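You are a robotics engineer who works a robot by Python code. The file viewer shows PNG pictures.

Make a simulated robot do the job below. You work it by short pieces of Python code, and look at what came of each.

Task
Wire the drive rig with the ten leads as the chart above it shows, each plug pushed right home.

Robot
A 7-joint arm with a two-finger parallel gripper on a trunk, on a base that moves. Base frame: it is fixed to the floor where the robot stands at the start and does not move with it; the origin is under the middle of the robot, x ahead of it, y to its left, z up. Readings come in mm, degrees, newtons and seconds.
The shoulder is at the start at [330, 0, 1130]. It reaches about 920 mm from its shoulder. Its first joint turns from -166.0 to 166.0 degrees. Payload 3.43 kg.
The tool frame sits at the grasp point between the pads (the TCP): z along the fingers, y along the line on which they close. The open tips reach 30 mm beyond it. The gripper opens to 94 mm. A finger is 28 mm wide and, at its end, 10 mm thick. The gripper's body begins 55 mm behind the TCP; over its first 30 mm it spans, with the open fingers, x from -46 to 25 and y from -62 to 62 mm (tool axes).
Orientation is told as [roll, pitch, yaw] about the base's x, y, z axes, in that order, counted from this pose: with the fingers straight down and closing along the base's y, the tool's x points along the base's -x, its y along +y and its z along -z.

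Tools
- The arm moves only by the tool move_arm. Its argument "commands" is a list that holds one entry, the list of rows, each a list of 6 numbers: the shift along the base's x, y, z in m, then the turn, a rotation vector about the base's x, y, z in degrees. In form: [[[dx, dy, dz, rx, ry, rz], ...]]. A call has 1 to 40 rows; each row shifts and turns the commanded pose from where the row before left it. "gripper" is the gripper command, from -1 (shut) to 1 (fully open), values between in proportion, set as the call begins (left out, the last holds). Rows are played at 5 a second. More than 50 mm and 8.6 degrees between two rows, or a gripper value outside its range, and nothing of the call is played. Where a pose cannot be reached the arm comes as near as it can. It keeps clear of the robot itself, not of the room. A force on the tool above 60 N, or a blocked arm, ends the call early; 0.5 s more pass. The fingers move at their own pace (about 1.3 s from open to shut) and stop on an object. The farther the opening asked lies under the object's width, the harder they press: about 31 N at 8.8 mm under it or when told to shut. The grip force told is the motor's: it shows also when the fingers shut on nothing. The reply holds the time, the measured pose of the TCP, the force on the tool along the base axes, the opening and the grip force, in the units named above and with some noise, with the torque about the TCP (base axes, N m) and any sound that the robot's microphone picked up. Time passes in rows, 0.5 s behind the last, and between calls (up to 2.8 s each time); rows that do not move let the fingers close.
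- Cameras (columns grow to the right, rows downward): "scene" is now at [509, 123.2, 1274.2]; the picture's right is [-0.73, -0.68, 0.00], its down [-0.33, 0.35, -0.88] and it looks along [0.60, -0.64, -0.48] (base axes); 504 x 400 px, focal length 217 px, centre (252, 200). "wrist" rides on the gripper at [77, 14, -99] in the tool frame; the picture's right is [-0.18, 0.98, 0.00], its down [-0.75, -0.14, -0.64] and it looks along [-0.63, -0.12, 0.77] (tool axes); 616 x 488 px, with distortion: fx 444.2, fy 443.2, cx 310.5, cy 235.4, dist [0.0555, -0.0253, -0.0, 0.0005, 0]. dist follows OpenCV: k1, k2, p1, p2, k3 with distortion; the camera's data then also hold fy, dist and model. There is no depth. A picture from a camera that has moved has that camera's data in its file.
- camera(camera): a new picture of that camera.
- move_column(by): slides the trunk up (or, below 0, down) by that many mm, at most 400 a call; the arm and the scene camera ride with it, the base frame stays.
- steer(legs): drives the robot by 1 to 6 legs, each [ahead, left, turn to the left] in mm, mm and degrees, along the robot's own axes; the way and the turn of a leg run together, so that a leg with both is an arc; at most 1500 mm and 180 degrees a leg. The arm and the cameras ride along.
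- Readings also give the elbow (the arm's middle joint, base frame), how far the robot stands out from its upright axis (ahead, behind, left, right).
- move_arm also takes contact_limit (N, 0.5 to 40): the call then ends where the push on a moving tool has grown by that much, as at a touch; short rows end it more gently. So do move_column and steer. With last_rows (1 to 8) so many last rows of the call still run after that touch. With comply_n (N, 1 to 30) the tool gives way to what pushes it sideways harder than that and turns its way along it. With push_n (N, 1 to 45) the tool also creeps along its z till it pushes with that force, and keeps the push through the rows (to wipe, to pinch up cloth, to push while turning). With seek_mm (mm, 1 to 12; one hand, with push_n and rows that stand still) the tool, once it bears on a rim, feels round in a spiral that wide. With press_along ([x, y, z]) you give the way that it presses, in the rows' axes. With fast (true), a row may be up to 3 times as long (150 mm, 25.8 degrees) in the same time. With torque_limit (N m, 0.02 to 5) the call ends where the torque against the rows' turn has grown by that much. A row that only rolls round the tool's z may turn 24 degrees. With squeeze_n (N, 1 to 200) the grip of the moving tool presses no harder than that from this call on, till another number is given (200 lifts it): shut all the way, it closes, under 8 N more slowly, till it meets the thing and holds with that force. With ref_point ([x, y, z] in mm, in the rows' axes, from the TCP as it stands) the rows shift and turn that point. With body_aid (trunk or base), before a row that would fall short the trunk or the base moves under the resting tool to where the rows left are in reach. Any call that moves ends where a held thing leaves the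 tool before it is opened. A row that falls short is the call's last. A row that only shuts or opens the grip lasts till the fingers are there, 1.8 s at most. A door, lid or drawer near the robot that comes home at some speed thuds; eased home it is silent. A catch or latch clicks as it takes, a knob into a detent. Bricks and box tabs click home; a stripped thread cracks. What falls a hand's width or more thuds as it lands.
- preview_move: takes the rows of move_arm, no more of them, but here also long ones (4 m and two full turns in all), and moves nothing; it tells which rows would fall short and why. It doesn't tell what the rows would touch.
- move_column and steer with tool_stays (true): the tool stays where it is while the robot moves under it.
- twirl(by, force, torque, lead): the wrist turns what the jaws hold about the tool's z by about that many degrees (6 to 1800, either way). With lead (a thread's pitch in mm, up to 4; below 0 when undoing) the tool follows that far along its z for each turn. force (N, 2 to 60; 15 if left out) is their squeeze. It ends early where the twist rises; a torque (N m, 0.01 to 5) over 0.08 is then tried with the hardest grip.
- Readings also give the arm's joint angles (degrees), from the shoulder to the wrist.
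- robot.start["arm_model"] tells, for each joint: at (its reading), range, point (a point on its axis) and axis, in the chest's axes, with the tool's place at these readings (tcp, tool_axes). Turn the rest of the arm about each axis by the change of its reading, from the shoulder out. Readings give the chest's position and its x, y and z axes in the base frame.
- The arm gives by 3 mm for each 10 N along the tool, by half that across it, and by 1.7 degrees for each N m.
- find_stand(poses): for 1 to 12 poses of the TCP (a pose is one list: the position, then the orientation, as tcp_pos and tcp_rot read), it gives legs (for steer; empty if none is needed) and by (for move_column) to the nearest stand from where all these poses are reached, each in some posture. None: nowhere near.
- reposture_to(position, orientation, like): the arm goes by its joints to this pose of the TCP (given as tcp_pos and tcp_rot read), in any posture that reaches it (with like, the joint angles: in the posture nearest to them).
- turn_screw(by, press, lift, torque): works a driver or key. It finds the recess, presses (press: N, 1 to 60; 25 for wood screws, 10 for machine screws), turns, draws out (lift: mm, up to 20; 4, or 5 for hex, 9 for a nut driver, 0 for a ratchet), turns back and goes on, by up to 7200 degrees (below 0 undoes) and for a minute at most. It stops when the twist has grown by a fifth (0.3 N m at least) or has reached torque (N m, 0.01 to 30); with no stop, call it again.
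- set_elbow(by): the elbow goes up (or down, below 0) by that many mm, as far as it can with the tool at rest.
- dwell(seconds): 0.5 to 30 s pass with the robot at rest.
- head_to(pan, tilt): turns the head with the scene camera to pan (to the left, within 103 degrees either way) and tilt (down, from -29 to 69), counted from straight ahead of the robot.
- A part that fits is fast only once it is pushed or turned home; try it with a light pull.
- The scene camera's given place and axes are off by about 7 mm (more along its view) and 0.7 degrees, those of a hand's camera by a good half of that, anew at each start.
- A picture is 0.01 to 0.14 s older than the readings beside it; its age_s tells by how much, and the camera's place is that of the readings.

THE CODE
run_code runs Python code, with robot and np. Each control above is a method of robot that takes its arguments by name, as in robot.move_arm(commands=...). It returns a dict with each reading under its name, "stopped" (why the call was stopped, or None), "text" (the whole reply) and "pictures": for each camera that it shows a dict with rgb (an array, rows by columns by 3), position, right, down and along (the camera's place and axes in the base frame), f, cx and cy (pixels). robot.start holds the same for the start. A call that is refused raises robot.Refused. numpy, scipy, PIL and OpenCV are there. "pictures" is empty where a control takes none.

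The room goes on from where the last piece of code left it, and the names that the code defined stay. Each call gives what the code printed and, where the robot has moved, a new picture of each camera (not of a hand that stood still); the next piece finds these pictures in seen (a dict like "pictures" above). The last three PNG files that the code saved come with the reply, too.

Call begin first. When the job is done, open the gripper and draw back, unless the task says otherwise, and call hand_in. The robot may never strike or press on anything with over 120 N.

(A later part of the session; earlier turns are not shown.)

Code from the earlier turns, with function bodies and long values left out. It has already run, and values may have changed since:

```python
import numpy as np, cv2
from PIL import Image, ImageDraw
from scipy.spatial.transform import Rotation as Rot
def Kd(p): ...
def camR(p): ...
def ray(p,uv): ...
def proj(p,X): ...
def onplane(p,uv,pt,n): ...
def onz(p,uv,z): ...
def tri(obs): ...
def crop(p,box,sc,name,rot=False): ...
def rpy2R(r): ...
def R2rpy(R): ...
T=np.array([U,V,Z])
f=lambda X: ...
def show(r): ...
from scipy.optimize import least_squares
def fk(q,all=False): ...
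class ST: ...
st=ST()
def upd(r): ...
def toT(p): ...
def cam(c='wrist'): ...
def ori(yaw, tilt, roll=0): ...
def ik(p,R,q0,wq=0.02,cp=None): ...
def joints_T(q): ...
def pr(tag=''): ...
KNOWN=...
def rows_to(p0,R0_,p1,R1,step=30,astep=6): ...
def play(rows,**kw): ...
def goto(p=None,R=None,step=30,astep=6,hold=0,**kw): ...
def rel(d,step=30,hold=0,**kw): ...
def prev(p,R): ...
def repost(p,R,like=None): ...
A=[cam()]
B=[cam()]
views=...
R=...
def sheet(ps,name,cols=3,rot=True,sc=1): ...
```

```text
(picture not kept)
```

```python
h3=r'''
from scipy import ndimage as ndi
def cmask(rgb,c):
    hsv=cv2.cvtColor(rgb,cv2.COLOR_RGB2HSV).astype(int);h,s,v=hsv[...,0],hsv[...,1],hsv[...,2]
    if c=='r': return ((h<6)|(h>172))&(s>130)&(v>90)
    if c=='y': return (h>18)&(h<36)&(s>95)&(v>185)
    if c=='b': return (h>98)&(h<118)&(s>130)&(v>140)
    if c=='g': return (h>55)&(h<76)&(s>130)&(v>100)
def detect_sockets(p):
    out=[]
    for c in 'rybg':
        m=cmask(p['rgb'],c)
        lab,n=ndi.label(m)
        for i,sl in enumerate(ndi.find_objects(lab)):
            mm=lab[sl]==i+1
            if mm.sum()<400: continue
            fl=ndi.binary_fill_holes(mm);ho=fl&~mm
            l2,n2=ndi.label(ho)
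            if n2==0: continue
            sz=ndi.sum(ho,l2,range(1,n2+1));k=np.argmax(sz)+1
            if sz[k-1]<25: continue
            yy,xx=np.nonzero(l2==k)
            out.append((c,np.array([xx.mean()+sl[1].start,yy.mean()+sl[0].start]),sz[k-1],fl.sum()))
    return out
'''
open('h3.py','w').write(h3);exec(h3)
D=[detect_sockets(p) for p in B]
for p,d in zip(B,D):
    print([(c,onplane(p,uv,[1237,0,0],[1,0,0])[1:].round(0).tolist()) for c,uv,a,b in d])
for p in B[:4]:
    print(p['tR'].T@(p['position']-p['tp']),Rot.from_matrix(p['tR'].T@camR(p)).as_rotvec(degrees=True))
```

```text
[('r', [-27.0, 897.0]), ('r', [-80.0, 896.0]), ('r', [-110.0, 1009.0]), ('r', [-249.0, 1009.0]), ('y', [-232.0, 895.0]), ('y', [-295.0, 894.0]), ('y', [-358.0, 893.0]), ('y', [-169.0, 1009.0]), ('y', [-403.0, 987.0]), ('b', [-170.0, 895.0]), ('b', [-110.0, 1058.0]), ('b', [-170.0, 1058.0]), ('b', [-249.0, 1058.0])]
[('r', [29.0, 899.0]), ('r', [-25.0, 898.0]), ('r', [-79.0, 897.0]), ('r', [29.0, 1010.0]), ('y', [-30.0, 1010.0]), ('b', [-171.0, 896.0]), ('b', [29.0, 1058.0]), ('b', [-30.0, 1058.0]), ('b', [-109.0, 1058.0])]
[('r', [28.0, 897.0]), ('r', [-26.0, 896.0]), ('r', [-80.0, 896.0]), ('r', [28.0, 1009.0]), ('r', [-110.0, 1010.0]), ('y', [-184.0, 766.0]), ('y', [-31.0, 1009.0]), ('b', [-172.0, 895.0])]
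[('r', [-81.0, 899.0]), ('r', [-28.0, 900.0]), ('r', [25.0, 901.0]), ('r', [24.0, 1012.0]), ('y', [-33.0, 1012.0]), ('y', [-169.0, 1011.0]), ('b', [-171.0, 898.0]), ('b', [24.0, 1059.0]), ('b', [-33.0, 1059.0]), ('b', [-110.0, 1059.0])]
[('r', [-78.0, 895.0]), ('r', [-108.0, 1008.0]), ('y', [-337.0, 773.0]), ('y', [-231.0, 893.0]), ('y', [-167.0, 1008.0]), ('b', [-168.0, 894.0])]
[('r', [-82.0, 900.0]), ('r', [-29.0, 901.0]), ('r', [-247.0, 1012.0]), ('r', [-110.0, 1013.0]), ('y', [-231.0, 898.0]), ('y', [-307.0, 1012.0]), ('y', [-168.0, 1013.0]), ('b', [-170.0, 899.0]), ('b', [-168.0, 1061.0]), ('b', [-110.0, 1060.0])]
[('r', [-34.0, 896.0]), ('r', [-115.0, 1008.0]), ('r', [-252.0, 1010.0]), ('y', [-236.0, 895.0]), ('y', [-298.0, 895.0]), ('y', [-174.0, 1009.0]), ('b', [-175.0, 895.0])]
[('y', [-297.0, 895.0]), ('y', [-359.0, 894.0]), ('y', [-312.0, 1010.0]), ('g', [-422.0, 892.0]), ('g', [-418.0, 1010.0])]
[('y', [-357.0, 895.0]), ('g', [-420.0, 895.0])]
[('r', [-253.0, 1010.0]), ('y', [-236.0, 895.0]), ('y', [-298.0, 895.0]), ('y', [-361.0, 894.0]), ('y', [-313.0, 1010.0]), ('b', [-175.0, 896.0]), ('b', [-253.0, 1059.0]), ('g', [-419.0, 1010.0])]
[('r', [-29.0, 898.0]), ('r', [-83.0, 898.0]), ('r', [-112.0, 1010.0]), ('r', [-250.0, 1010.0]), ('y', [-234.0, 896.0]), ('y', [-296.0, 896.0]), ('y', [-359.0, 895.0]), ('y', [-171.0, 1010.0]), ('y', [-419.0, 990.0]), ('b', [-172.0, 897.0]), ('b', [-112.0, 1058.0]), ('b', [-171.0, 1059.0]), ('b', [-250.0, 1059.0])]
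[  80.18   15.05 -100.09] [-29.04 -34.75  96.12]
[ 77.62  15.   -99.94] [-28.79 -34.96  96.13]
[  79.71   14.8  -101.47] [-28.88 -34.9   96.18]
[ 77.34  14.75 -98.71] [-29.01 -34.95  96.13]
at 36 s; pictures: none, as the robot has not moved
```

```python
for i in range(6):
    r=robot.camera(camera='wrist');p=r['pictures']['wrist']
    print(r.get('time'),r.get('tcp_pos'),r.get('tcp_rot'),p['position'],p['along'].tolist(),r.get('joint angles'))
print(r.keys()); print(r['text'])
for i in range(6):
    r=robot.dwell(seconds=0.5)
    print(r.get('time'),r.get('tcp_pos'),r.get('tcp_rot'),r.get('joint angles'),r['chest position'],r['robot x, y, heading'],r['force'])
```

```text
None None None [ 834.2 -451.8 1014.8] [0.8968, -0.4325, -0.0933] None
None None None [ 834.2 -451.8 1014.8] [0.8968, -0.4325, -0.0933] None
None None None [ 834.2 -451.8 1014.8] [0.8968, -0.4325, -0.0933] None
None None None [ 834.2 -451.8 1014.8] [0.8968, -0.4325, -0.0933] None
None None None [ 834.2 -451.8 1014.8] [0.8968, -0.4325, -0.0933] None
None None None [ 834.2 -451.8 1014.8] [0.8968, -0.4325, -0.0933] None
dict_keys(['stopped', 'text', 'taken', 'pictures'])
taken
36.6 [948.1, -504.0, 998.3] [0.0, -45.1, -19.0] [57.5, 96.0, -99.3, 134.2, 41.7, -72.4, 87.8] [441.7, -339.0, 1127.0] [130.2, -232.0, -19.6] [0.2, -0.1, -0.1]
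37.1 [948.1, -504.1, 998.3] [0.0, -45.1, -19.0] [57.5, 96.0, -99.3, 134.2, 41.7, -72.4, 87.8] [441.7, -339.0, 1127.0] [130.2, -232.0, -19.6] [0.7, 0.4, 0.9]
37.6 [948.1, -504.1, 998.3] [0.0, -45.1, -19.0] [57.5, 96.0, -99.3, 134.2, 41.7, -72.4, 87.8] [441.7, -339.0, 1127.0] [130.2, -232.0, -19.6] [0.0, -0.1, -0.3]
38.1 [948.1, -504.1, 998.4] [0.0, -45.1, -19.0] [57.5, 96.0, -99.3, 134.2, 41.7, -72.4, 87.8] [441.7, -339.0, 1127.0] [130.2, -232.0, -19.6] [0.3, 0.3, -0.4]
38.7 [948.1, -504.1, 998.3] [0.0, -45.1, -19.0] [57.5, 96.0, -99.3, 134.2, 41.7, -72.4, 87.8] [441.7, -339.0, 1127.0] [130.2, -232.0, -19.6] [0.1, 0.3, 0.1]
39.2 [948.1, -504.1, 998.4] [0.0, -45.1, -19.0] [57.5, 96.0, -99.3, 134.2, 41.7, -72.4, 87.8] [441.7, -339.0, 1127.0] [130.2, -232.0, -19.6] [-0.3, 0.2, -0.9]
at 39 s; pictures: scene, wrist
```

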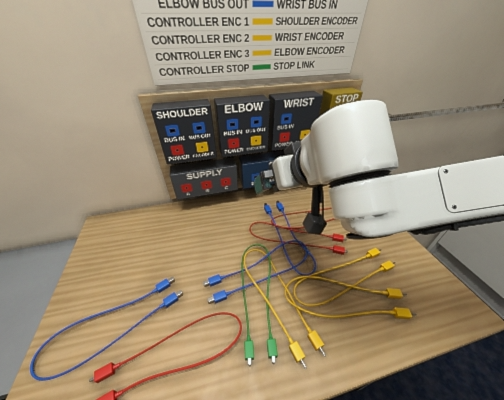

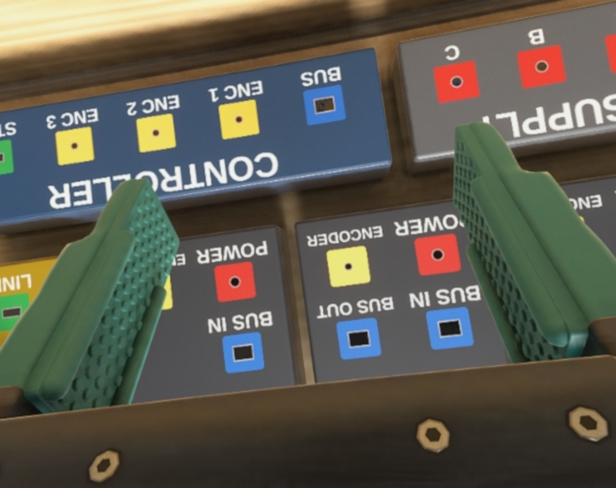

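```python
SK={'SA':('r',28,897),'SB':('r',-27,897),'SC':('r',-81,897),'CB':('b',-171,896),'E1':('y',-233,895),'E2':('y',-296,895),'E3':('y',-359,895),'CS':('g',-421,894),
'SP':('r',28,1010),'SE':('y',-31,1010),'EP':('r',-110,1010),'EE':('y',-170,1010),'WP':('r',-250,1010),'WE':('y',-310,1010),'LK':('g',-419,1010),
'SI':('b',28,1058),'SO':('b',-31,1058),'EI':('b',-110,1058),'EO':('b',-170,1058),'WI':('b',-250,1058)}
names=list(SK)
def match(p,d):
    o=[]
    for c,uv,a,b in d:
        X=onplane(p,uv,[1237,0,0],[1,0,0])
        for k,(cc,v,z) in SK.items():
            if cc==c and np.hypot(X[1]-v,X[2]-z)<10: o.append((k,uv))
    return o
OBS=[match(p,d) for p,d in zip(B,D)]
CT0=np.array([77,14,-99.]);CR0=Rot.from_rotvec([-28.9,-34.9,96.13],degrees=True).as_matrix()
for p in B: print(p['tR'].T@(p['position']-p['tp']),Rot.from_matrix(p['tR'].T@camR(p)).as_rotvec(degrees=True))
def mk(p,x,mode):
    dR=Rot.from_rotvec(x[3:6],degrees=True).as_matrix()
    if mode=='cam':
        Rc=camR(p); Rt=Rc@CR0.T; pos=p['position']+Rt@x[:3]; Rc=Rc@dR
    else:
        pos=p['tp']+p['tR']@(CT0+x[:3]); Rc=p['tR']@CR0@dR
    q=dict(p);q['position']=pos;q['right'],q['down'],q['along']=Rc.T
    return q
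def BA(B,OBS,mode):
    def res(x):
        X=dict(zip(names,x[6:].reshape(-1,3)));r=[]
        for p,o in zip(B,OBS):
            q=mk(p,x,mode)
            r.append((proj(q,np.array([X[k] for k,_ in o]))-np.array([uv for _,uv in o])).ravel())
        return np.r_[np.concatenate(r),x[:3]/10,x[3:6]/2]
    x0=np.r_[np.zeros(6),np.array([[1237,v,z] for c,v,z in SK.values()]).ravel()]
    s=least_squares(res,x0,loss='soft_l1')
    return s
for mode in('cam','tcp'):
    s=BA(B,OBS,mode);print(mode,s.x[:6],np.sqrt(np.mean(s.fun**2)),np.median(abs(s.fun)))
    print(dict(zip(names,s.x[6:].reshape(-1,3).round(1).tolist())))
```

```text
[  80.18   15.05 -100.09] [-29.04 -34.75  96.12]
[ 77.62  15.   -99.94] [-28.79 -34.96  96.13]
[  79.71   14.8  -101.47] [-28.88 -34.9   96.18]
[ 77.34  14.75 -98.71] [-29.01 -34.95  96.13]
[ 78.43  14.97 -97.93] [-29.08 -34.64  96.08]
[  78.62   17.04 -101.36] [-29.07 -34.82  95.95]
[  77.78   14.83 -100.29] [-29.04 -34.98  96.01]
[  78.48   12.94 -100.48] [-28.98 -34.8   96.26]
[ 76.96  13.64 -99.42] [-29.02 -34.76  96.05]
[  78.51   13.9  -100.91] [-29.05 -35.06  95.99]
[ 76.51  12.15 -99.87] [-29.04 -34.89  95.96]
cam [ 4.41  2.95 12.08 -0.37  0.16 -0.07] 1.132739963171494 0.6733233879600959
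{'SA': [1250.7, 32.4, 885.4], 'SB': [1249.0, -22.5, 885.3], 'SC': [1246.8, -76.7, 885.7], 'CB': [1245.7, -167.7, 885.5], 'E1': [1245.1, -229.8, 885.0], 'E2': [1243.9, -292.9, 885.1], 'E3': [1241.9, -354.6, 885.5], 'CS': [1238.2, -416.3, 886.0], 'SP': [1249.4, 32.4, 1000.4], 'SE': [1247.3, -27.2, 1000.5], 'EP': [1247.1, -106.7, 1000.2], 'EE': [1247.1, -166.7, 1000.3], 'WP': [1243.9, -246.5, 1000.7], 'WE': [1246.8, -307.7, 1000.1], 'LK': [1232.5, -410.2, 1001.4], 'SI': [1249.6, 32.7, 1049.2], 'SO': [1247.5, -26.9, 1049.3], 'EI': [1245.3, -106.3, 1049.2], 'EO': [1242.6, -166.2, 1049.1], 'WI': [1242.2, -246.0, 1049.7]}
tcp [ 2.    6.66  7.2  -0.36 -0.27 -0.18] 1.0828390908389212 0.4788794804821066
{'SA': [1248.3, 32.9, 890.8], 'SB': [1250.5, -21.9, 889.1], 'SC': [1247.1, -77.2, 890.4], 'CB': [1244.2, -168.1, 890.5], 'E1': [1242.6, -229.7, 890.6], 'E2': [1242.7, -291.8, 889.7], 'E3': [1239.1, -353.0, 890.8], 'CS': [1239.6, -415.5, 890.0], 'SP': [1249.2, 33.6, 1005.0], 'SE': [1247.4, -26.1, 1005.2], 'EP': [1246.7, -106.8, 1005.0], 'EE': [1244.6, -166.5, 1005.2], 'WP': [1244.3, -246.1, 1005.0], 'WE': [1241.0, -305.7, 1005.4], 'LK': [1231.4, -407.6, 1006.3], 'SI': [1249.2, 33.9, 1053.9], 'SO': [1247.6, -25.8, 1054.2], 'EI': [1246.9, -106.2, 1054.3], 'EO': [1247.3, -165.6, 1053.8], 'WI': [1243.4, -245.5, 1054.2]}
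at 39 s; pictures: none, as the robot has not moved
```

```python
KNOWN|={'mean force',"joints allow a turn about the tool's z of",'taken'}
def look(c='wrist',t=0.6):
    upd(robot.dwell(seconds=t)); return cam(c)
goto([1020,-170,1030],ori(0,50,180));pr()
goto(None,ori(0,50,270),astep=8);pr()
goto(None,ori(0,50,0),astep=8);pr()
C=[]
for p in [[1020,-170,1000],[1080,-300,1000],[940,-300,1000],[1000,-60,1000],[980,150,1000]]:
    t=prev(p,ori(0,50))
    if 'every row' not in t: print(p,t); continue
    goto(p,ori(0,50));C.append(look());pr()
sheet(C,'a0.png',rot=False)
```

```text
p [1019.8 -171.8 1029.8] F [0.8 0.2 0. ] M [ 0.02 -0.    0.  ] w 94.1 gf 0.1 q [ 61. 101. -92. 140.  55. -75.  88.] t 40.1 
 p [1018.8 -173.  1030. ] F [-0.2 -0.5  0.6] M [0.02 0.01 0.  ] w 94.1 gf 0.1 q [ 57.  82. -81. 140.  52. -94. 166.] t 43.0 
 p [1020.4 -172.7 1030.6] F [ 0.9  0.  -0.2] M [-0.01  0.03 -0.01] w 94.1 gf 0.0 q [  45.   58.  -64.  138.   39. -115.  173.] t 44.2  out of reach, approached as far as the arm can:row 4 (row 4: joint 6, 7 at its end (1 is at the shoulder); short by 3.0 mm and 4.0 degrees)
[1020, -170, 1000] would fall short: row 1, 2, 3, 4, 5, 6, 7, 8 (row 1: joint 6, 7 at its end (1 is at the shoulder); short by 3.0 mm and 7.0 degrees; another posture of the arm reaches the last pose; with body_aid the robot looks for a place from which the rows are in reach)
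[1080, -300, 1000] would fall short: row 1, 2, 3, 4, 6, 8 (row 1: joint 6, 7 at its end (1 is at the shoulder); short by 7.0 mm and 4.0 degrees; another posture of the arm reaches the last pose; with body_aid the robot looks for a place from which the rows are in reach)
[940, -300, 1000] would fall short: row 1, 2, 3, 4, 5, 6, 7, 8 (row 1: joint 6, 7 at its end (1 is at the shoulder); short by 17.0 mm and 7.0 degrees; another posture of the arm reaches the last pose; with body_aid the robot looks for a place from which the rows are in reach)
[1000, -60, 1000] would fall short: row 1, 2, 3, 4, 5, 6, 7, 8 (row 1: joint 6, 7 at its end (1 is at the shoulder); short by 14.0 mm and 8.0 degrees; another posture of the arm reaches the last pose; with body_aid the robot looks for a place from which the rows are in reach)
[980, 150, 1000] would fall short: row 1, 2, 3, 4, 5, 6, 7, 8 (row 1: joint 6, 7 at its end (1 is at the shoulder); short by 39.0 mm and 8.0 degrees; another posture of the arm reaches the last pose; with body_aid the robot looks for a place from which the rows are in reach)
Traceback (most recent call last):
  File "code13", line 13, in <module>
    sheet(C,'a0.png',rot=False)
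    ~~~~~^^^^^^^^^^^^^^^^^^^^^^
  File "code9", line 13, in sheet
    im=np.vstack([np.hstack(L[i:i+cols]) for i in range(0,len(L),cols)])
ValueError: need at least one array to concatenate
at 44 s; pictures: scene, wrist
```

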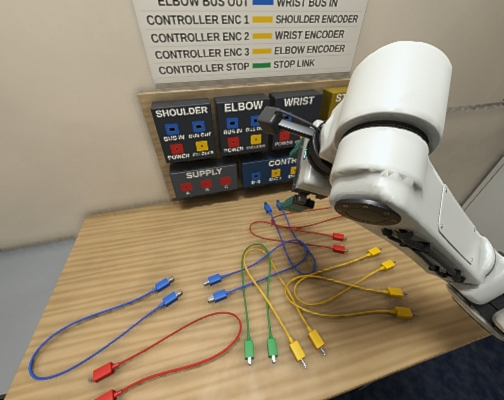

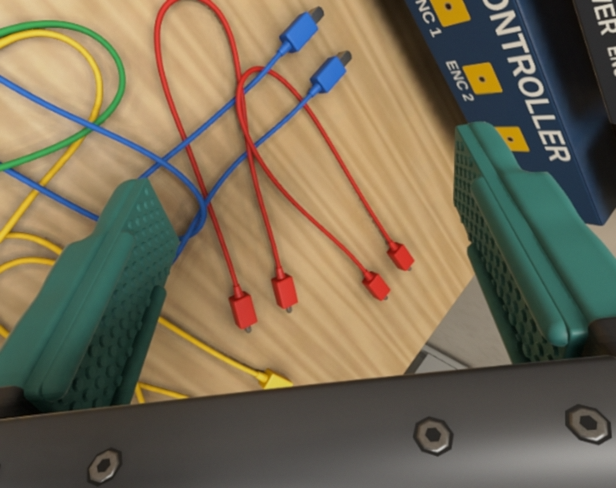

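```python
print(T@np.array(st.r['elbow']),st.r["joints allow a turn about the tool's z of"])
goto([1020,-170,1030],ori(0,50,240),astep=8);pr();print(T@np.array(st.r['elbow']))
goto([1020,-170,1030],ori(0,50,150),astep=8);pr();print(T@np.array(st.r['elbow']))
upd(robot.set_elbow(by=150));pr();print(T@np.array(st.r['elbow']))
print(prev([1020,-170,1030],ori(0,50,0)))
```

```text
[ 773.27 -386.78  943.1 ] [0.0, -280.0]
 p [1019.4 -170.  1028.1] F [0.4 0.8 0.2] M [-0.02  0.03  0.02] w 94.1 gf 0.1 q [  55.   75.  -78.  139.   49. -100.  131.] t 46.2 
[ 760.13 -454.27 1038.9 ]
 p [1021.1 -172.7 1030.5] F [-0.1 -0.3 -1.1] M [-0.    0.03  0.02] w 94.1 gf 0.0 q [ 60.  96. -88. 140.  56. -81.  54.] t 49.0 
[ 742.69 -479.9  1161.6 ]
 p [1020.6 -172.3 1030.1] F [0.1 0.3 0.9] M [0.02 0.01 0.01] w 94.1 gf 0.0 q [  60.  118. -101.  140.   56.  -59.   66.] t 50.3 
[ 716.61 -449.72 1292.1 ]
every row is in reach
at 50 s; pictures: scene, wrist
```

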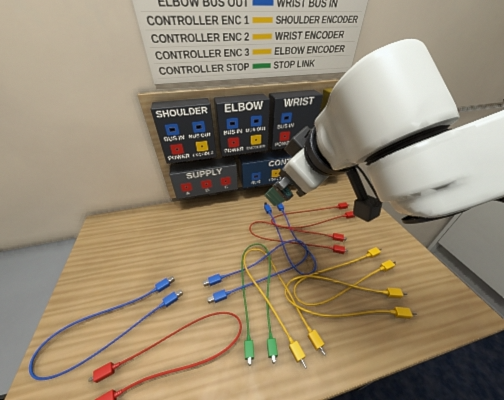

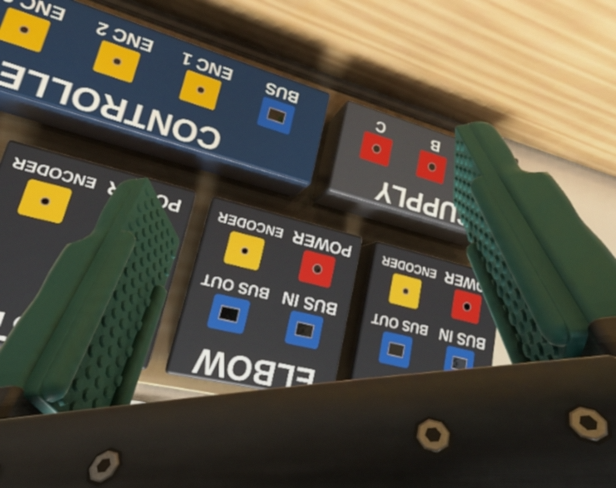

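```python
def pr(tag=''):
    r=st.r
    print(tag,'p',st.p.round(1),'F',st.F.round(1),'M',st.M.round(2),'w',st.w,'gf',st.gf,'q',st.q.round(0),'el',(T@np.array(r['elbow'])).round(0),'t',r['time'],'STOP:'+str(r['stopped']) if r['stopped'] else '', *[f'{k}:{r[k]}' for k in r if k not in KNOWN])
B2=[look()]
goto([1020,-170,1030],ori(0,50,0),astep=8);pr()
C=[]
for p in [[1020,-170,1000],[1080,-300,1000],[980,-330,1000],[1020,-60,1000],[1000,150,1000]]:
    t=prev(p,ori(0,50))
    if 'every row' not in t: print(p,t); continue
    goto(p,ori(0,50));C.append(look());pr()
sheet(C,'a0.png',rot=False)
```

```text
p [1020.7 -170.3 1031.1] F [-0.6 -0.1  0.3] M [0. 0. 0.] w 94.1 gf 0.1 q [ 61. 108. -96. 140.  56. -68. -89.] el [ 726. -469. 1240.] t 55.1 
 p [1018.6 -170.1 1000. ] F [-0.2 -0.1 -0.9] M [-0.01 -0.   -0.02] w 94.1 gf 0.0 q [  60.  105. -100.  140.   50.  -69.  -87.] el [ 740. -472. 1218.] t 56.5 
 p [1081.3 -298.3  998.7] F [-0.2  0.  -0.3] M [-0.02 -0.03  0.03] w 94.1 gf 0.1 q [  70.  104. -101.  126.   55.  -54. -108.] el [ 682. -506. 1206.] t 58.5 
 p [ 978.1 -330.9  999.9] F [-0.2  0.5 -0.4] M [0.01 0.01 0.02] w 94.1 gf 0.1 q [  87.  106. -100.  142.   52.  -52. -108.] el [ 578. -536. 1217.] t 60.5 
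 p [1020.1  -60.3 1001.8] F [ 0.1 -0.4 -0.1] M [-0.01  0.02  0.01] w 94.1 gf 0.1 q [  41.  106. -100.  137.   53.  -78.  -76.] el [ 820. -393. 1219.] t 63.7 
 p [1001.6  150.3  998.9] F [0.5 1.  0.9] M [-0.    0.01  0.03] w 94.1 gf 0.1 q [   7.  104. -102.  119.   60.  -89.  -66.] el [ 891. -192. 1205.] t 66.3
at 66 s; pictures: scene, wrist, a0.png
```

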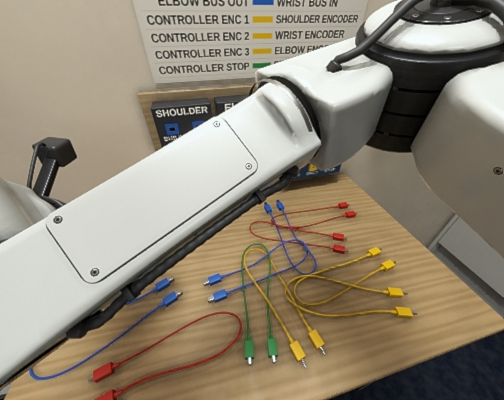

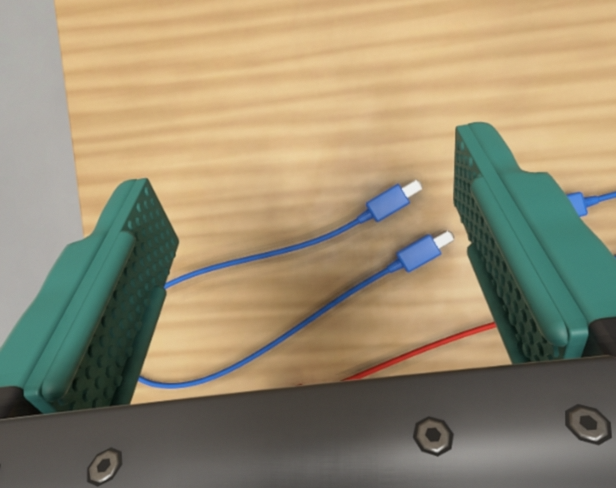

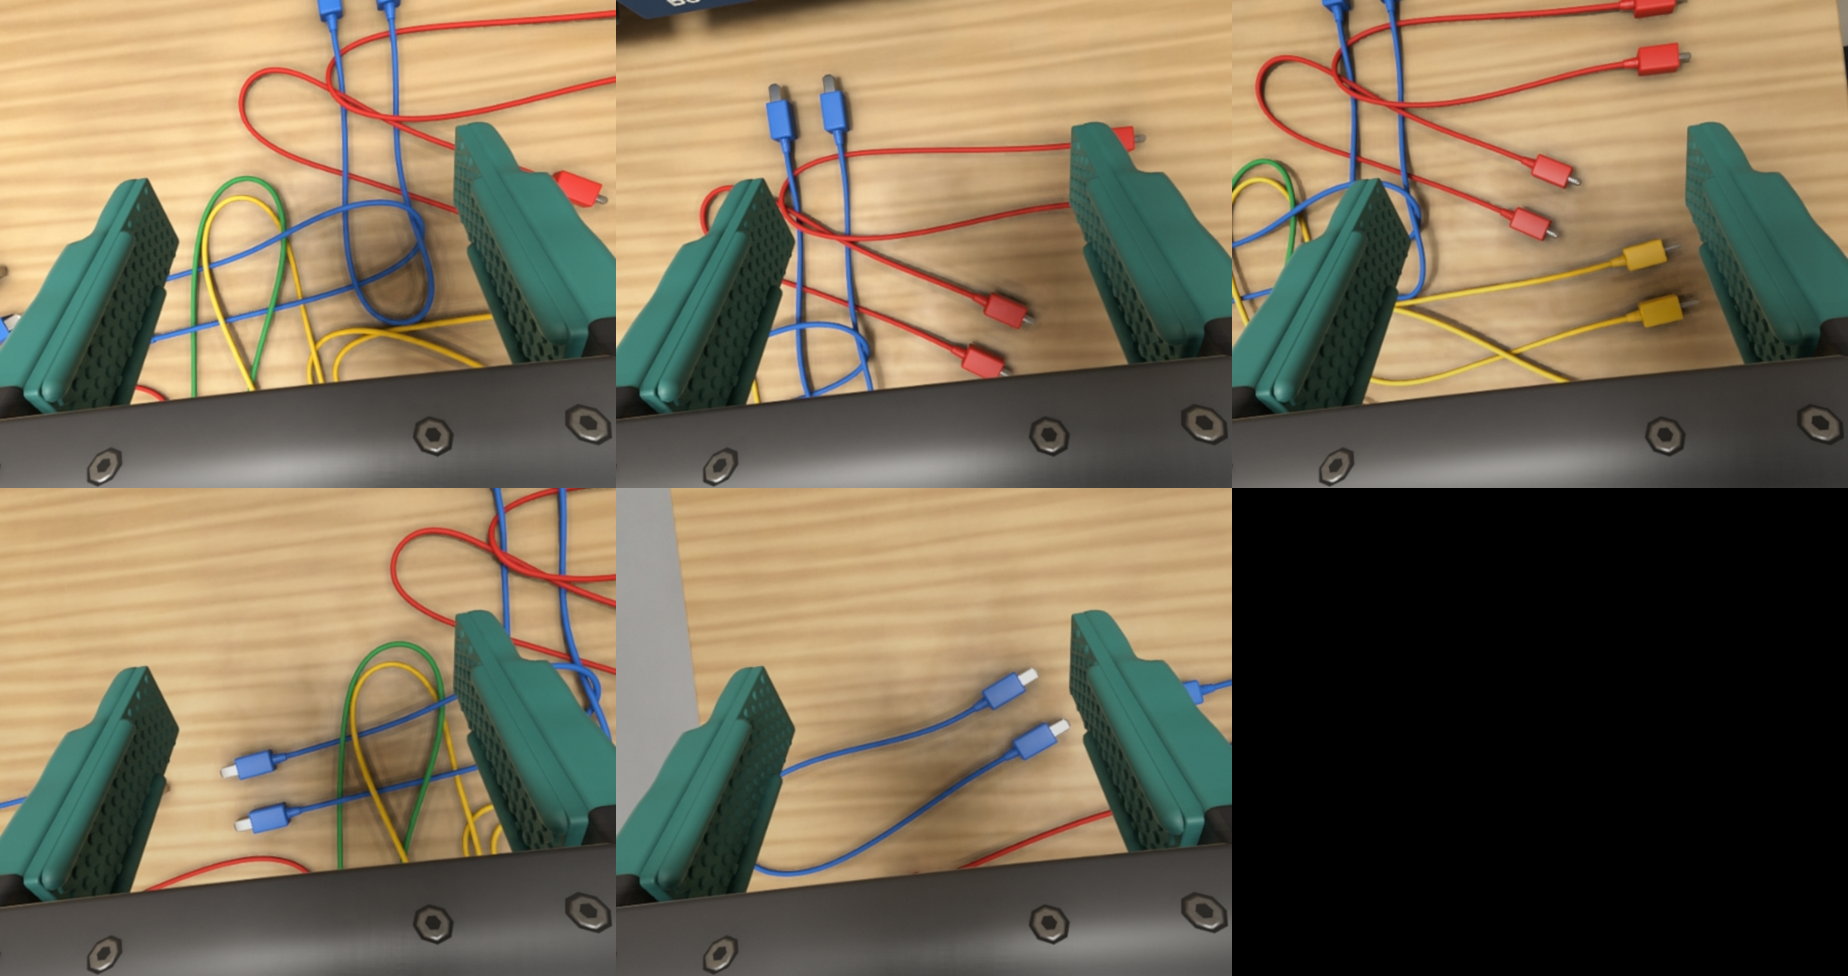

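```python
for p in C+B2: print(p['tR'].T@(p['position']-p['tp']),Rot.from_matrix(p['tR'].T@camR(p)).as_rotvec(degrees=True))
goto([1060,0,1050],ori(0,25));pr()
views=[([1130,0,1050],ori(0,10)),([1160,-20,960],ori(0,10)),([1170,-20,900],ori(0,30)),([1170,-110,1010],ori(0,30)),([1150,-150,1000],ori(25,10)),([1150,-200,1000],ori(-20,10)),
([1150,-250,1020],ori(0,10,30)),([1140,-330,1000],ori(0,10,-25)),([1165,-400,1010],ori(0,30)),([1170,-330,900],ori(0,30)),([1170,-200,900],ori(0,30)),([1100,-200,1000],ori(0,10))]
for p,R in views[:1]+views[3:9]:
    t=prev(p,R)
    if 'every row' not in t: print(p,t); continue
    goto(p,R);B2.append(look());pr()
sheet(B2[1:],'a0.png',rot=False)
```

```text
[  77.12   13.47 -100.13] [-28.88 -34.9   95.93]
[ 76.14  14.36 -99.71] [-29.06 -34.68  96.23]
[ 78.16  15.3  -98.66] [-29.16 -34.7   96.27]
[ 75.75  14.74 -98.43] [-28.99 -34.87  96.09]
[ 76.6   14.34 -99.  ] [-29.03 -34.89  96.01]
[  76.89   14.66 -100.55] [-29.02 -34.91  95.93]
 p [1059.6   -1.4 1052.1] F [-1.4 -0.2 -0.7] M [-0.    0.01 -0.01] w 94.1 gf 0.0 q [  30.  109. -110.  132.   28.  -85.  -62.] el [ 847. -327. 1240.] t 68.0 
 p [1129.8   -0.8 1048.1] F [-0.3 -0.2 -0.2] M [-0.02  0.    0.02] w 94.1 gf 0.0 q [  26.  104. -118.  118.    8.  -83.  -60.] el [ 866. -312. 1197.] t 69.7 
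 p [1169.1 -108.7 1011.2] F [ 0.3 -0.6  0.3] M [0.01 0.01 0.02] w 94.1 gf 0.0 q [  39.  108. -117.  115.   25.  -58.  -70.] el [ 825. -382. 1227.] t 71.6 
 p [1152.  -149.7  998.1] F [0.3 0.4 0.1] M [-0.01  0.02 -0.01] w 94.1 gf 0.1 q [  59.   85. -110.  108.  -24.  -26.  -71.] el [ 746. -478. 1082.] t 73.9 
 p [1148.8 -199.  1000.8] F [-0.1 -0.3 -0.5] M [-0.02  0.02  0.02] w 94.1 gf 0.0 q [  46.   87. -113.  115.   -3.  -87.  -71.] el [ 802. -426. 1092.] t 76.6 
 p [1150.  -252.7 1018.8] F [0.3 0.  0.1] M [ 0.03  0.02 -0.01] w 94.1 gf 0.0 q [  64.   79. -104.  116.   -9.  -53.  -58.] el [ 713. -494. 1047.] t 78.8 
 p [1141.1 -329.3 1000.9] F [-0.1  0.8  0.3] M [-0.01 -0.03  0.01] w 94.1 gf 0.1 q [  69.   97. -119.  110.  -24.  -41.  -80.] el [ 686. -512. 1153.] t 81.8 
 p [1164.2 -398.8 1009.8] F [ 0.5  0.4 -0.4] M [-0.01 -0.04  0.01] w 94.1 gf 0.0 q [  68.  110. -122.  103.   11.  -20.  -73.] el [ 686. -500. 1234.] t 84.0
at 84 s; pictures: scene, wrist, a0.png
```

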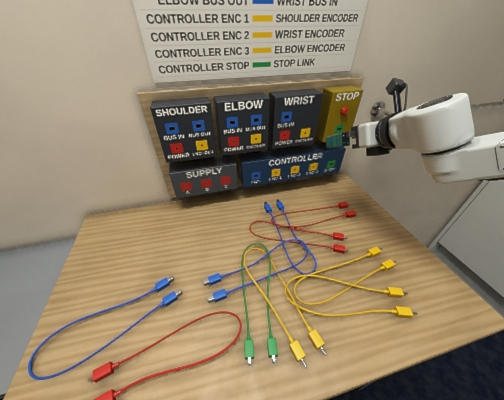

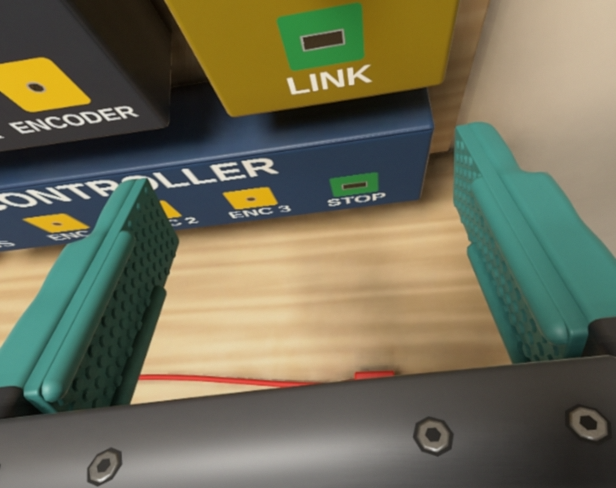

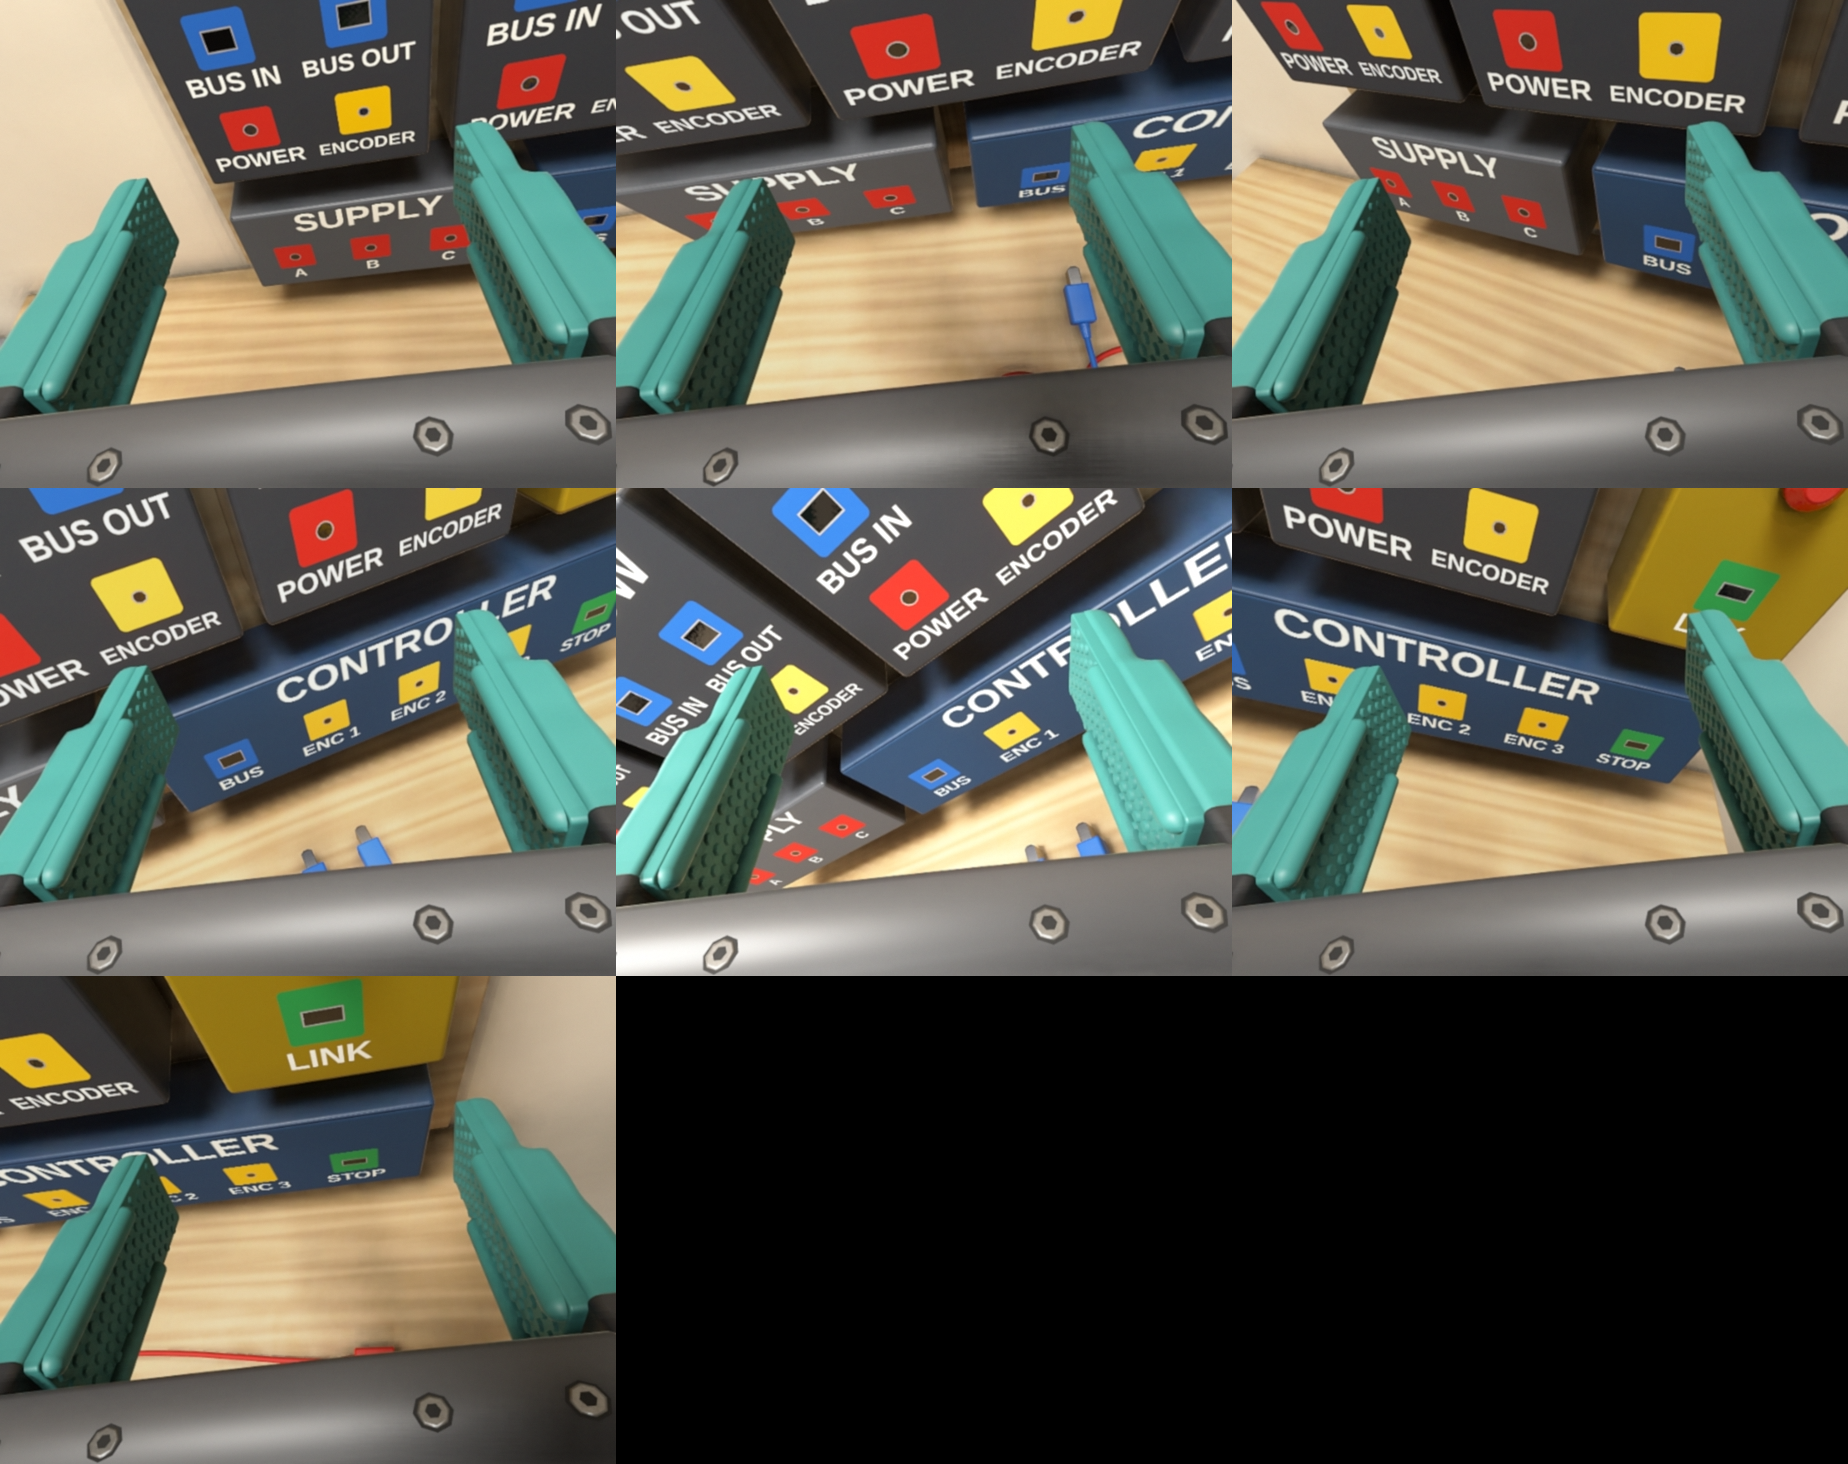

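```python
def match(p,d,tol=14):
    o=[]
    for c,uv,a,b in d:
        best=None
        for k,(cc,v,z) in SK.items():
            if cc!=c: continue
            X=onplane(p,uv,[1237,0,0],[1,0,0])
            e=np.hypot(X[1]-v,X[2]-z)
            if e<tol and (best is None or e<best[0]): best=(e,k)
        if best: o.append((best[1],uv))
    return o
BB=B+B2
OBS=[match(p,detect_sockets(p),25) for p in BB]
print([len(o) for o in OBS])
for mode in('cam','tcp'):
    s=BA(BB,OBS,mode);print(mode,s.x[:6],np.sqrt(np.mean(s.fun**2)),np.median(abs(s.fun)))
    print(dict(zip(names,s.x[6:].reshape(-1,3).round(1).tolist())))
    i=0
    for o in OBS:
        r=s.fun[i:i+2*len(o)].reshape(-1,2);i+=2*len(o);print(r.mean(0),r.std(0),end='|')
    print()
```

```text
[12, 9, 7, 10, 5, 10, 7, 5, 2, 8, 12, 14, 7, 7, 8, 6, 7, 6, 4]
cam [ 3.12  2.21  9.82 -0.33  0.33  0.02] 1.2993268162335383 0.7514652077583719
{'SA': [1249.3, 32.4, 888.3], 'SB': [1248.9, -22.1, 887.7], 'SC': [1247.5, -76.8, 887.7], 'CB': [1246.1, -167.8, 887.5], 'E1': [1244.5, -229.9, 887.2], 'E2': [1242.2, -292.5, 887.9], 'E3': [1241.3, -354.4, 888.0], 'CS': [1239.6, -416.7, 887.5], 'SP': [1249.2, 32.3, 1003.0], 'SE': [1248.1, -27.3, 1003.2], 'EP': [1246.4, -107.0, 1002.9], 'EE': [1246.3, -166.6, 1002.5], 'WP': [1243.9, -247.2, 1003.0], 'WE': [1242.3, -307.3, 1003.3], 'LK': [1240.1, -412.6, 1002.8], 'SI': [1248.8, 32.2, 1051.7], 'SO': [1248.7, -27.0, 1051.9], 'EI': [1244.8, -106.3, 1051.7], 'EO': [1247.6, -166.4, 1052.1], 'WI': [1243.5, -246.4, 1052.3]}
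[-1.34  1.32] [0.72 0.41]|[0.2  0.13] [0.65 0.31]|[1.93 0.18] [1.21 0.41]|[-0.7  -0.42] [0.27 0.42]|[0.29 1.72] [0.34 0.63]|[-3.37 -0.13] [0.79 0.42]|[ 1.27 -0.11] [0.29 0.52]|[1.68 0.77] [0.3  0.35]|[-0.78 -0.65] [0.46 0.3 ]|[-0.81 -1.01] [0.34 0.51]|[ 0.67 -0.66] [0.76 0.47]|[ 0.93 -0.33] [0.5  0.41]|[-2.28 -0.71] [0.8  0.45]|[ 1.58 -0.32] [0.34 0.82]|[0.25 2.21] [0.31 0.38]|[-1.13 -0.75] [0.88 0.58]|[-0.21  1.56] [0.12 0.62]|[ 0.18 -1.51] [0.23 0.83]|[0.27 0.41] [0.18 0.42]|
tcp [ 4.79  3.29  8.91 -0.75  0.33 -0.05] 1.160778434395575 0.6384650606392057
{'SA': [1248.6, 32.3, 889.8], 'SB': [1248.1, -22.5, 889.2], 'SC': [1246.5, -77.4, 889.5], 'CB': [1244.9, -168.2, 889.4], 'E1': [1243.7, -230.5, 889.1], 'E2': [1244.0, -292.5, 888.0], 'E3': [1240.7, -353.8, 889.2], 'CS': [1239.5, -415.9, 889.2], 'SP': [1249.5, 32.6, 1004.1], 'SE': [1247.9, -27.2, 1004.3], 'EP': [1246.3, -107.4, 1004.3], 'EE': [1245.5, -167.4, 1004.1], 'WP': [1245.0, -247.2, 1003.8], 'WE': [1242.1, -307.4, 1004.2], 'LK': [1239.7, -411.9, 1004.5], 'SI': [1249.9, 32.9, 1053.3], 'SO': [1249.4, -27.0, 1053.3], 'EI': [1247.0, -107.2, 1053.2], 'EO': [1247.0, -167.1, 1052.8], 'WI': [1242.7, -246.0, 1053.4]}
[-0.39 -2.13] [0.54 0.58]|[-0.37 -0.18] [0.38 0.23]|[ 0.25 -0.48] [0.19 0.27]|[-0.5   0.01] [0.31 0.18]|[ 1.58 -0.86] [0.52 0.62]|[ 1.01 -0.35] [1.19 0.76]|[1.85 1.65] [0.61 0.92]|[-0.33  0.16] [0.59 0.58]|[-0.07  0.42] [0.09 0.15]|[-1.28  0.14] [0.79 0.26]|[-2.03  1.46] [0.75 0.52]|[1.19 0.71] [0.36 0.24]|[-0.27  0.06] [0.4  0.37]|[ 0.22 -0.63] [0.61 0.47]|[ 0.59 -0.09] [0.76 0.27]|[1.51 0.27] [0.87 0.29]|[-1.75 -0.06] [0.86 0.43]|[-1.24 -0.37] [0.45 0.37]|[ 1.04 -0.11] [0.95 0.42]|
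at 84 s; pictures: none, as the robot has not moved
```

```python
def toolpose(p):
    Rt2=camR(p)@CR0.T; pt2=p['position']-Rt2@CT0
    Rm=Rot.from_matrix([p['tR'],Rt2]).mean().as_matrix()
    return (p['tp']+pt2)/2,Rm
rowof={k:(0 if z<950 else 1 if z<1030 else 2) for k,(c,v,z) in SK.items()}
TP=[toolpose(p) for p in BB]
def unpack(x):
    u0,sl=x[6:8];zz=x[8:11];vv=x[11:31]
    return {k:np.array([u0+sl*vv[i],vv[i],zz[rowof[k]]]) for i,k in enumerate(names)}
def res(x):
    X=unpack(x);r=[];E=x[31:].reshape(-1,6)
    for p,o,(tp,tR),e in zip(BB,OBS,TP,E):
        Rt=tR@Rot.from_rotvec(e[3:],degrees=True).as_matrix()
        q=dict(p);q['position']=tp+e[:3]+Rt@(CT0+x[:3]);q['right'],q['down'],q['along']=(Rt@CR0@Rot.from_rotvec(x[3:6],degrees=True).as_matrix()).T
        r.append((proj(q,np.array([X[k] for k,_ in o]))-np.array([uv for _,uv in o])).ravel()/0.25)
    return np.r_[np.concatenate(r),(E/[.5,.5,.5,.1,.1,.1]).ravel(),x[:3]/6,x[3:6]/.6]
x0=np.r_[np.zeros(6),1248,0.02,889,1004,1053,[v for c,v,z in SK.values()],np.zeros(6*len(BB))]
s=least_squares(res,x0,loss='soft_l1');xs=s.x
cov=np.linalg.inv(s.jac.T@s.jac)
n=sum(2*len(o) for o in OBS)
print(xs[:11].round(4).tolist(),np.sqrt(np.diag(cov))[:11]);print(xs[11:31]);print(np.sqrt(np.mean(s.fun[:n]**2))*.25,xs[31:].reshape(-1,6).std(0))
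def toolcam(p,ct,cr):
    q=dict(p);q['position']=ct;q['right'],q['down'],q['along']=cr.T;return q
CT=CT0+xs[:3];CR=CR0@Rot.from_rotvec(xs[3:6],degrees=True).as_matrix()
for ct,cr in((CT0,CR0),(CT,CR)):
    q=toolcam(BB[0],ct,cr)
    print(onplane(q,[(148,179),(179,241)],[0,-47,0],[0,1,0]),onplane(q,[(456,127),(454,203)],[0,47,0],[0,1,0]))
crop(BB[-1],(90,150,220,320),7,'a0.png');crop(BB[-1],(420,100,570,280),7,'a1.png')
```

```text
[3.4222, 2.4488, 9.0657, -0.4127, 0.3639, 0.0344, 1249.0474, 0.0233, 888.5072, 1003.4697, 1052.4974] [0.29 0.23 0.77 0.04 0.04 0.03 0.71 0.   0.45 0.42 0.42]
[  32.73  -22.26  -77.22 -168.18 -230.14 -292.13 -354.1  -416.1    32.72  -27.24 -107.18 -167.15 -247.11 -307.09 -412.13   32.71  -27.23 -107.23 -167.18
 -247.1 ]
0.08061716596685074 [0.29 0.51 0.28 0.04 0.03 0.03]
[[ 14.77 -47.    13.91]
 [ -9.87 -47.    13.74]] [[  5.48  47.    31.03]
 [-24.44  47.    31.04]]
[[ 13.8  -47.    28.5 ]
 [-12.24 -47.    28.29]] [[ 14.86  47.    27.11]
 [-11.92  47.    26.52]]
at 84 s; pictures: a0.png, a1.png
```

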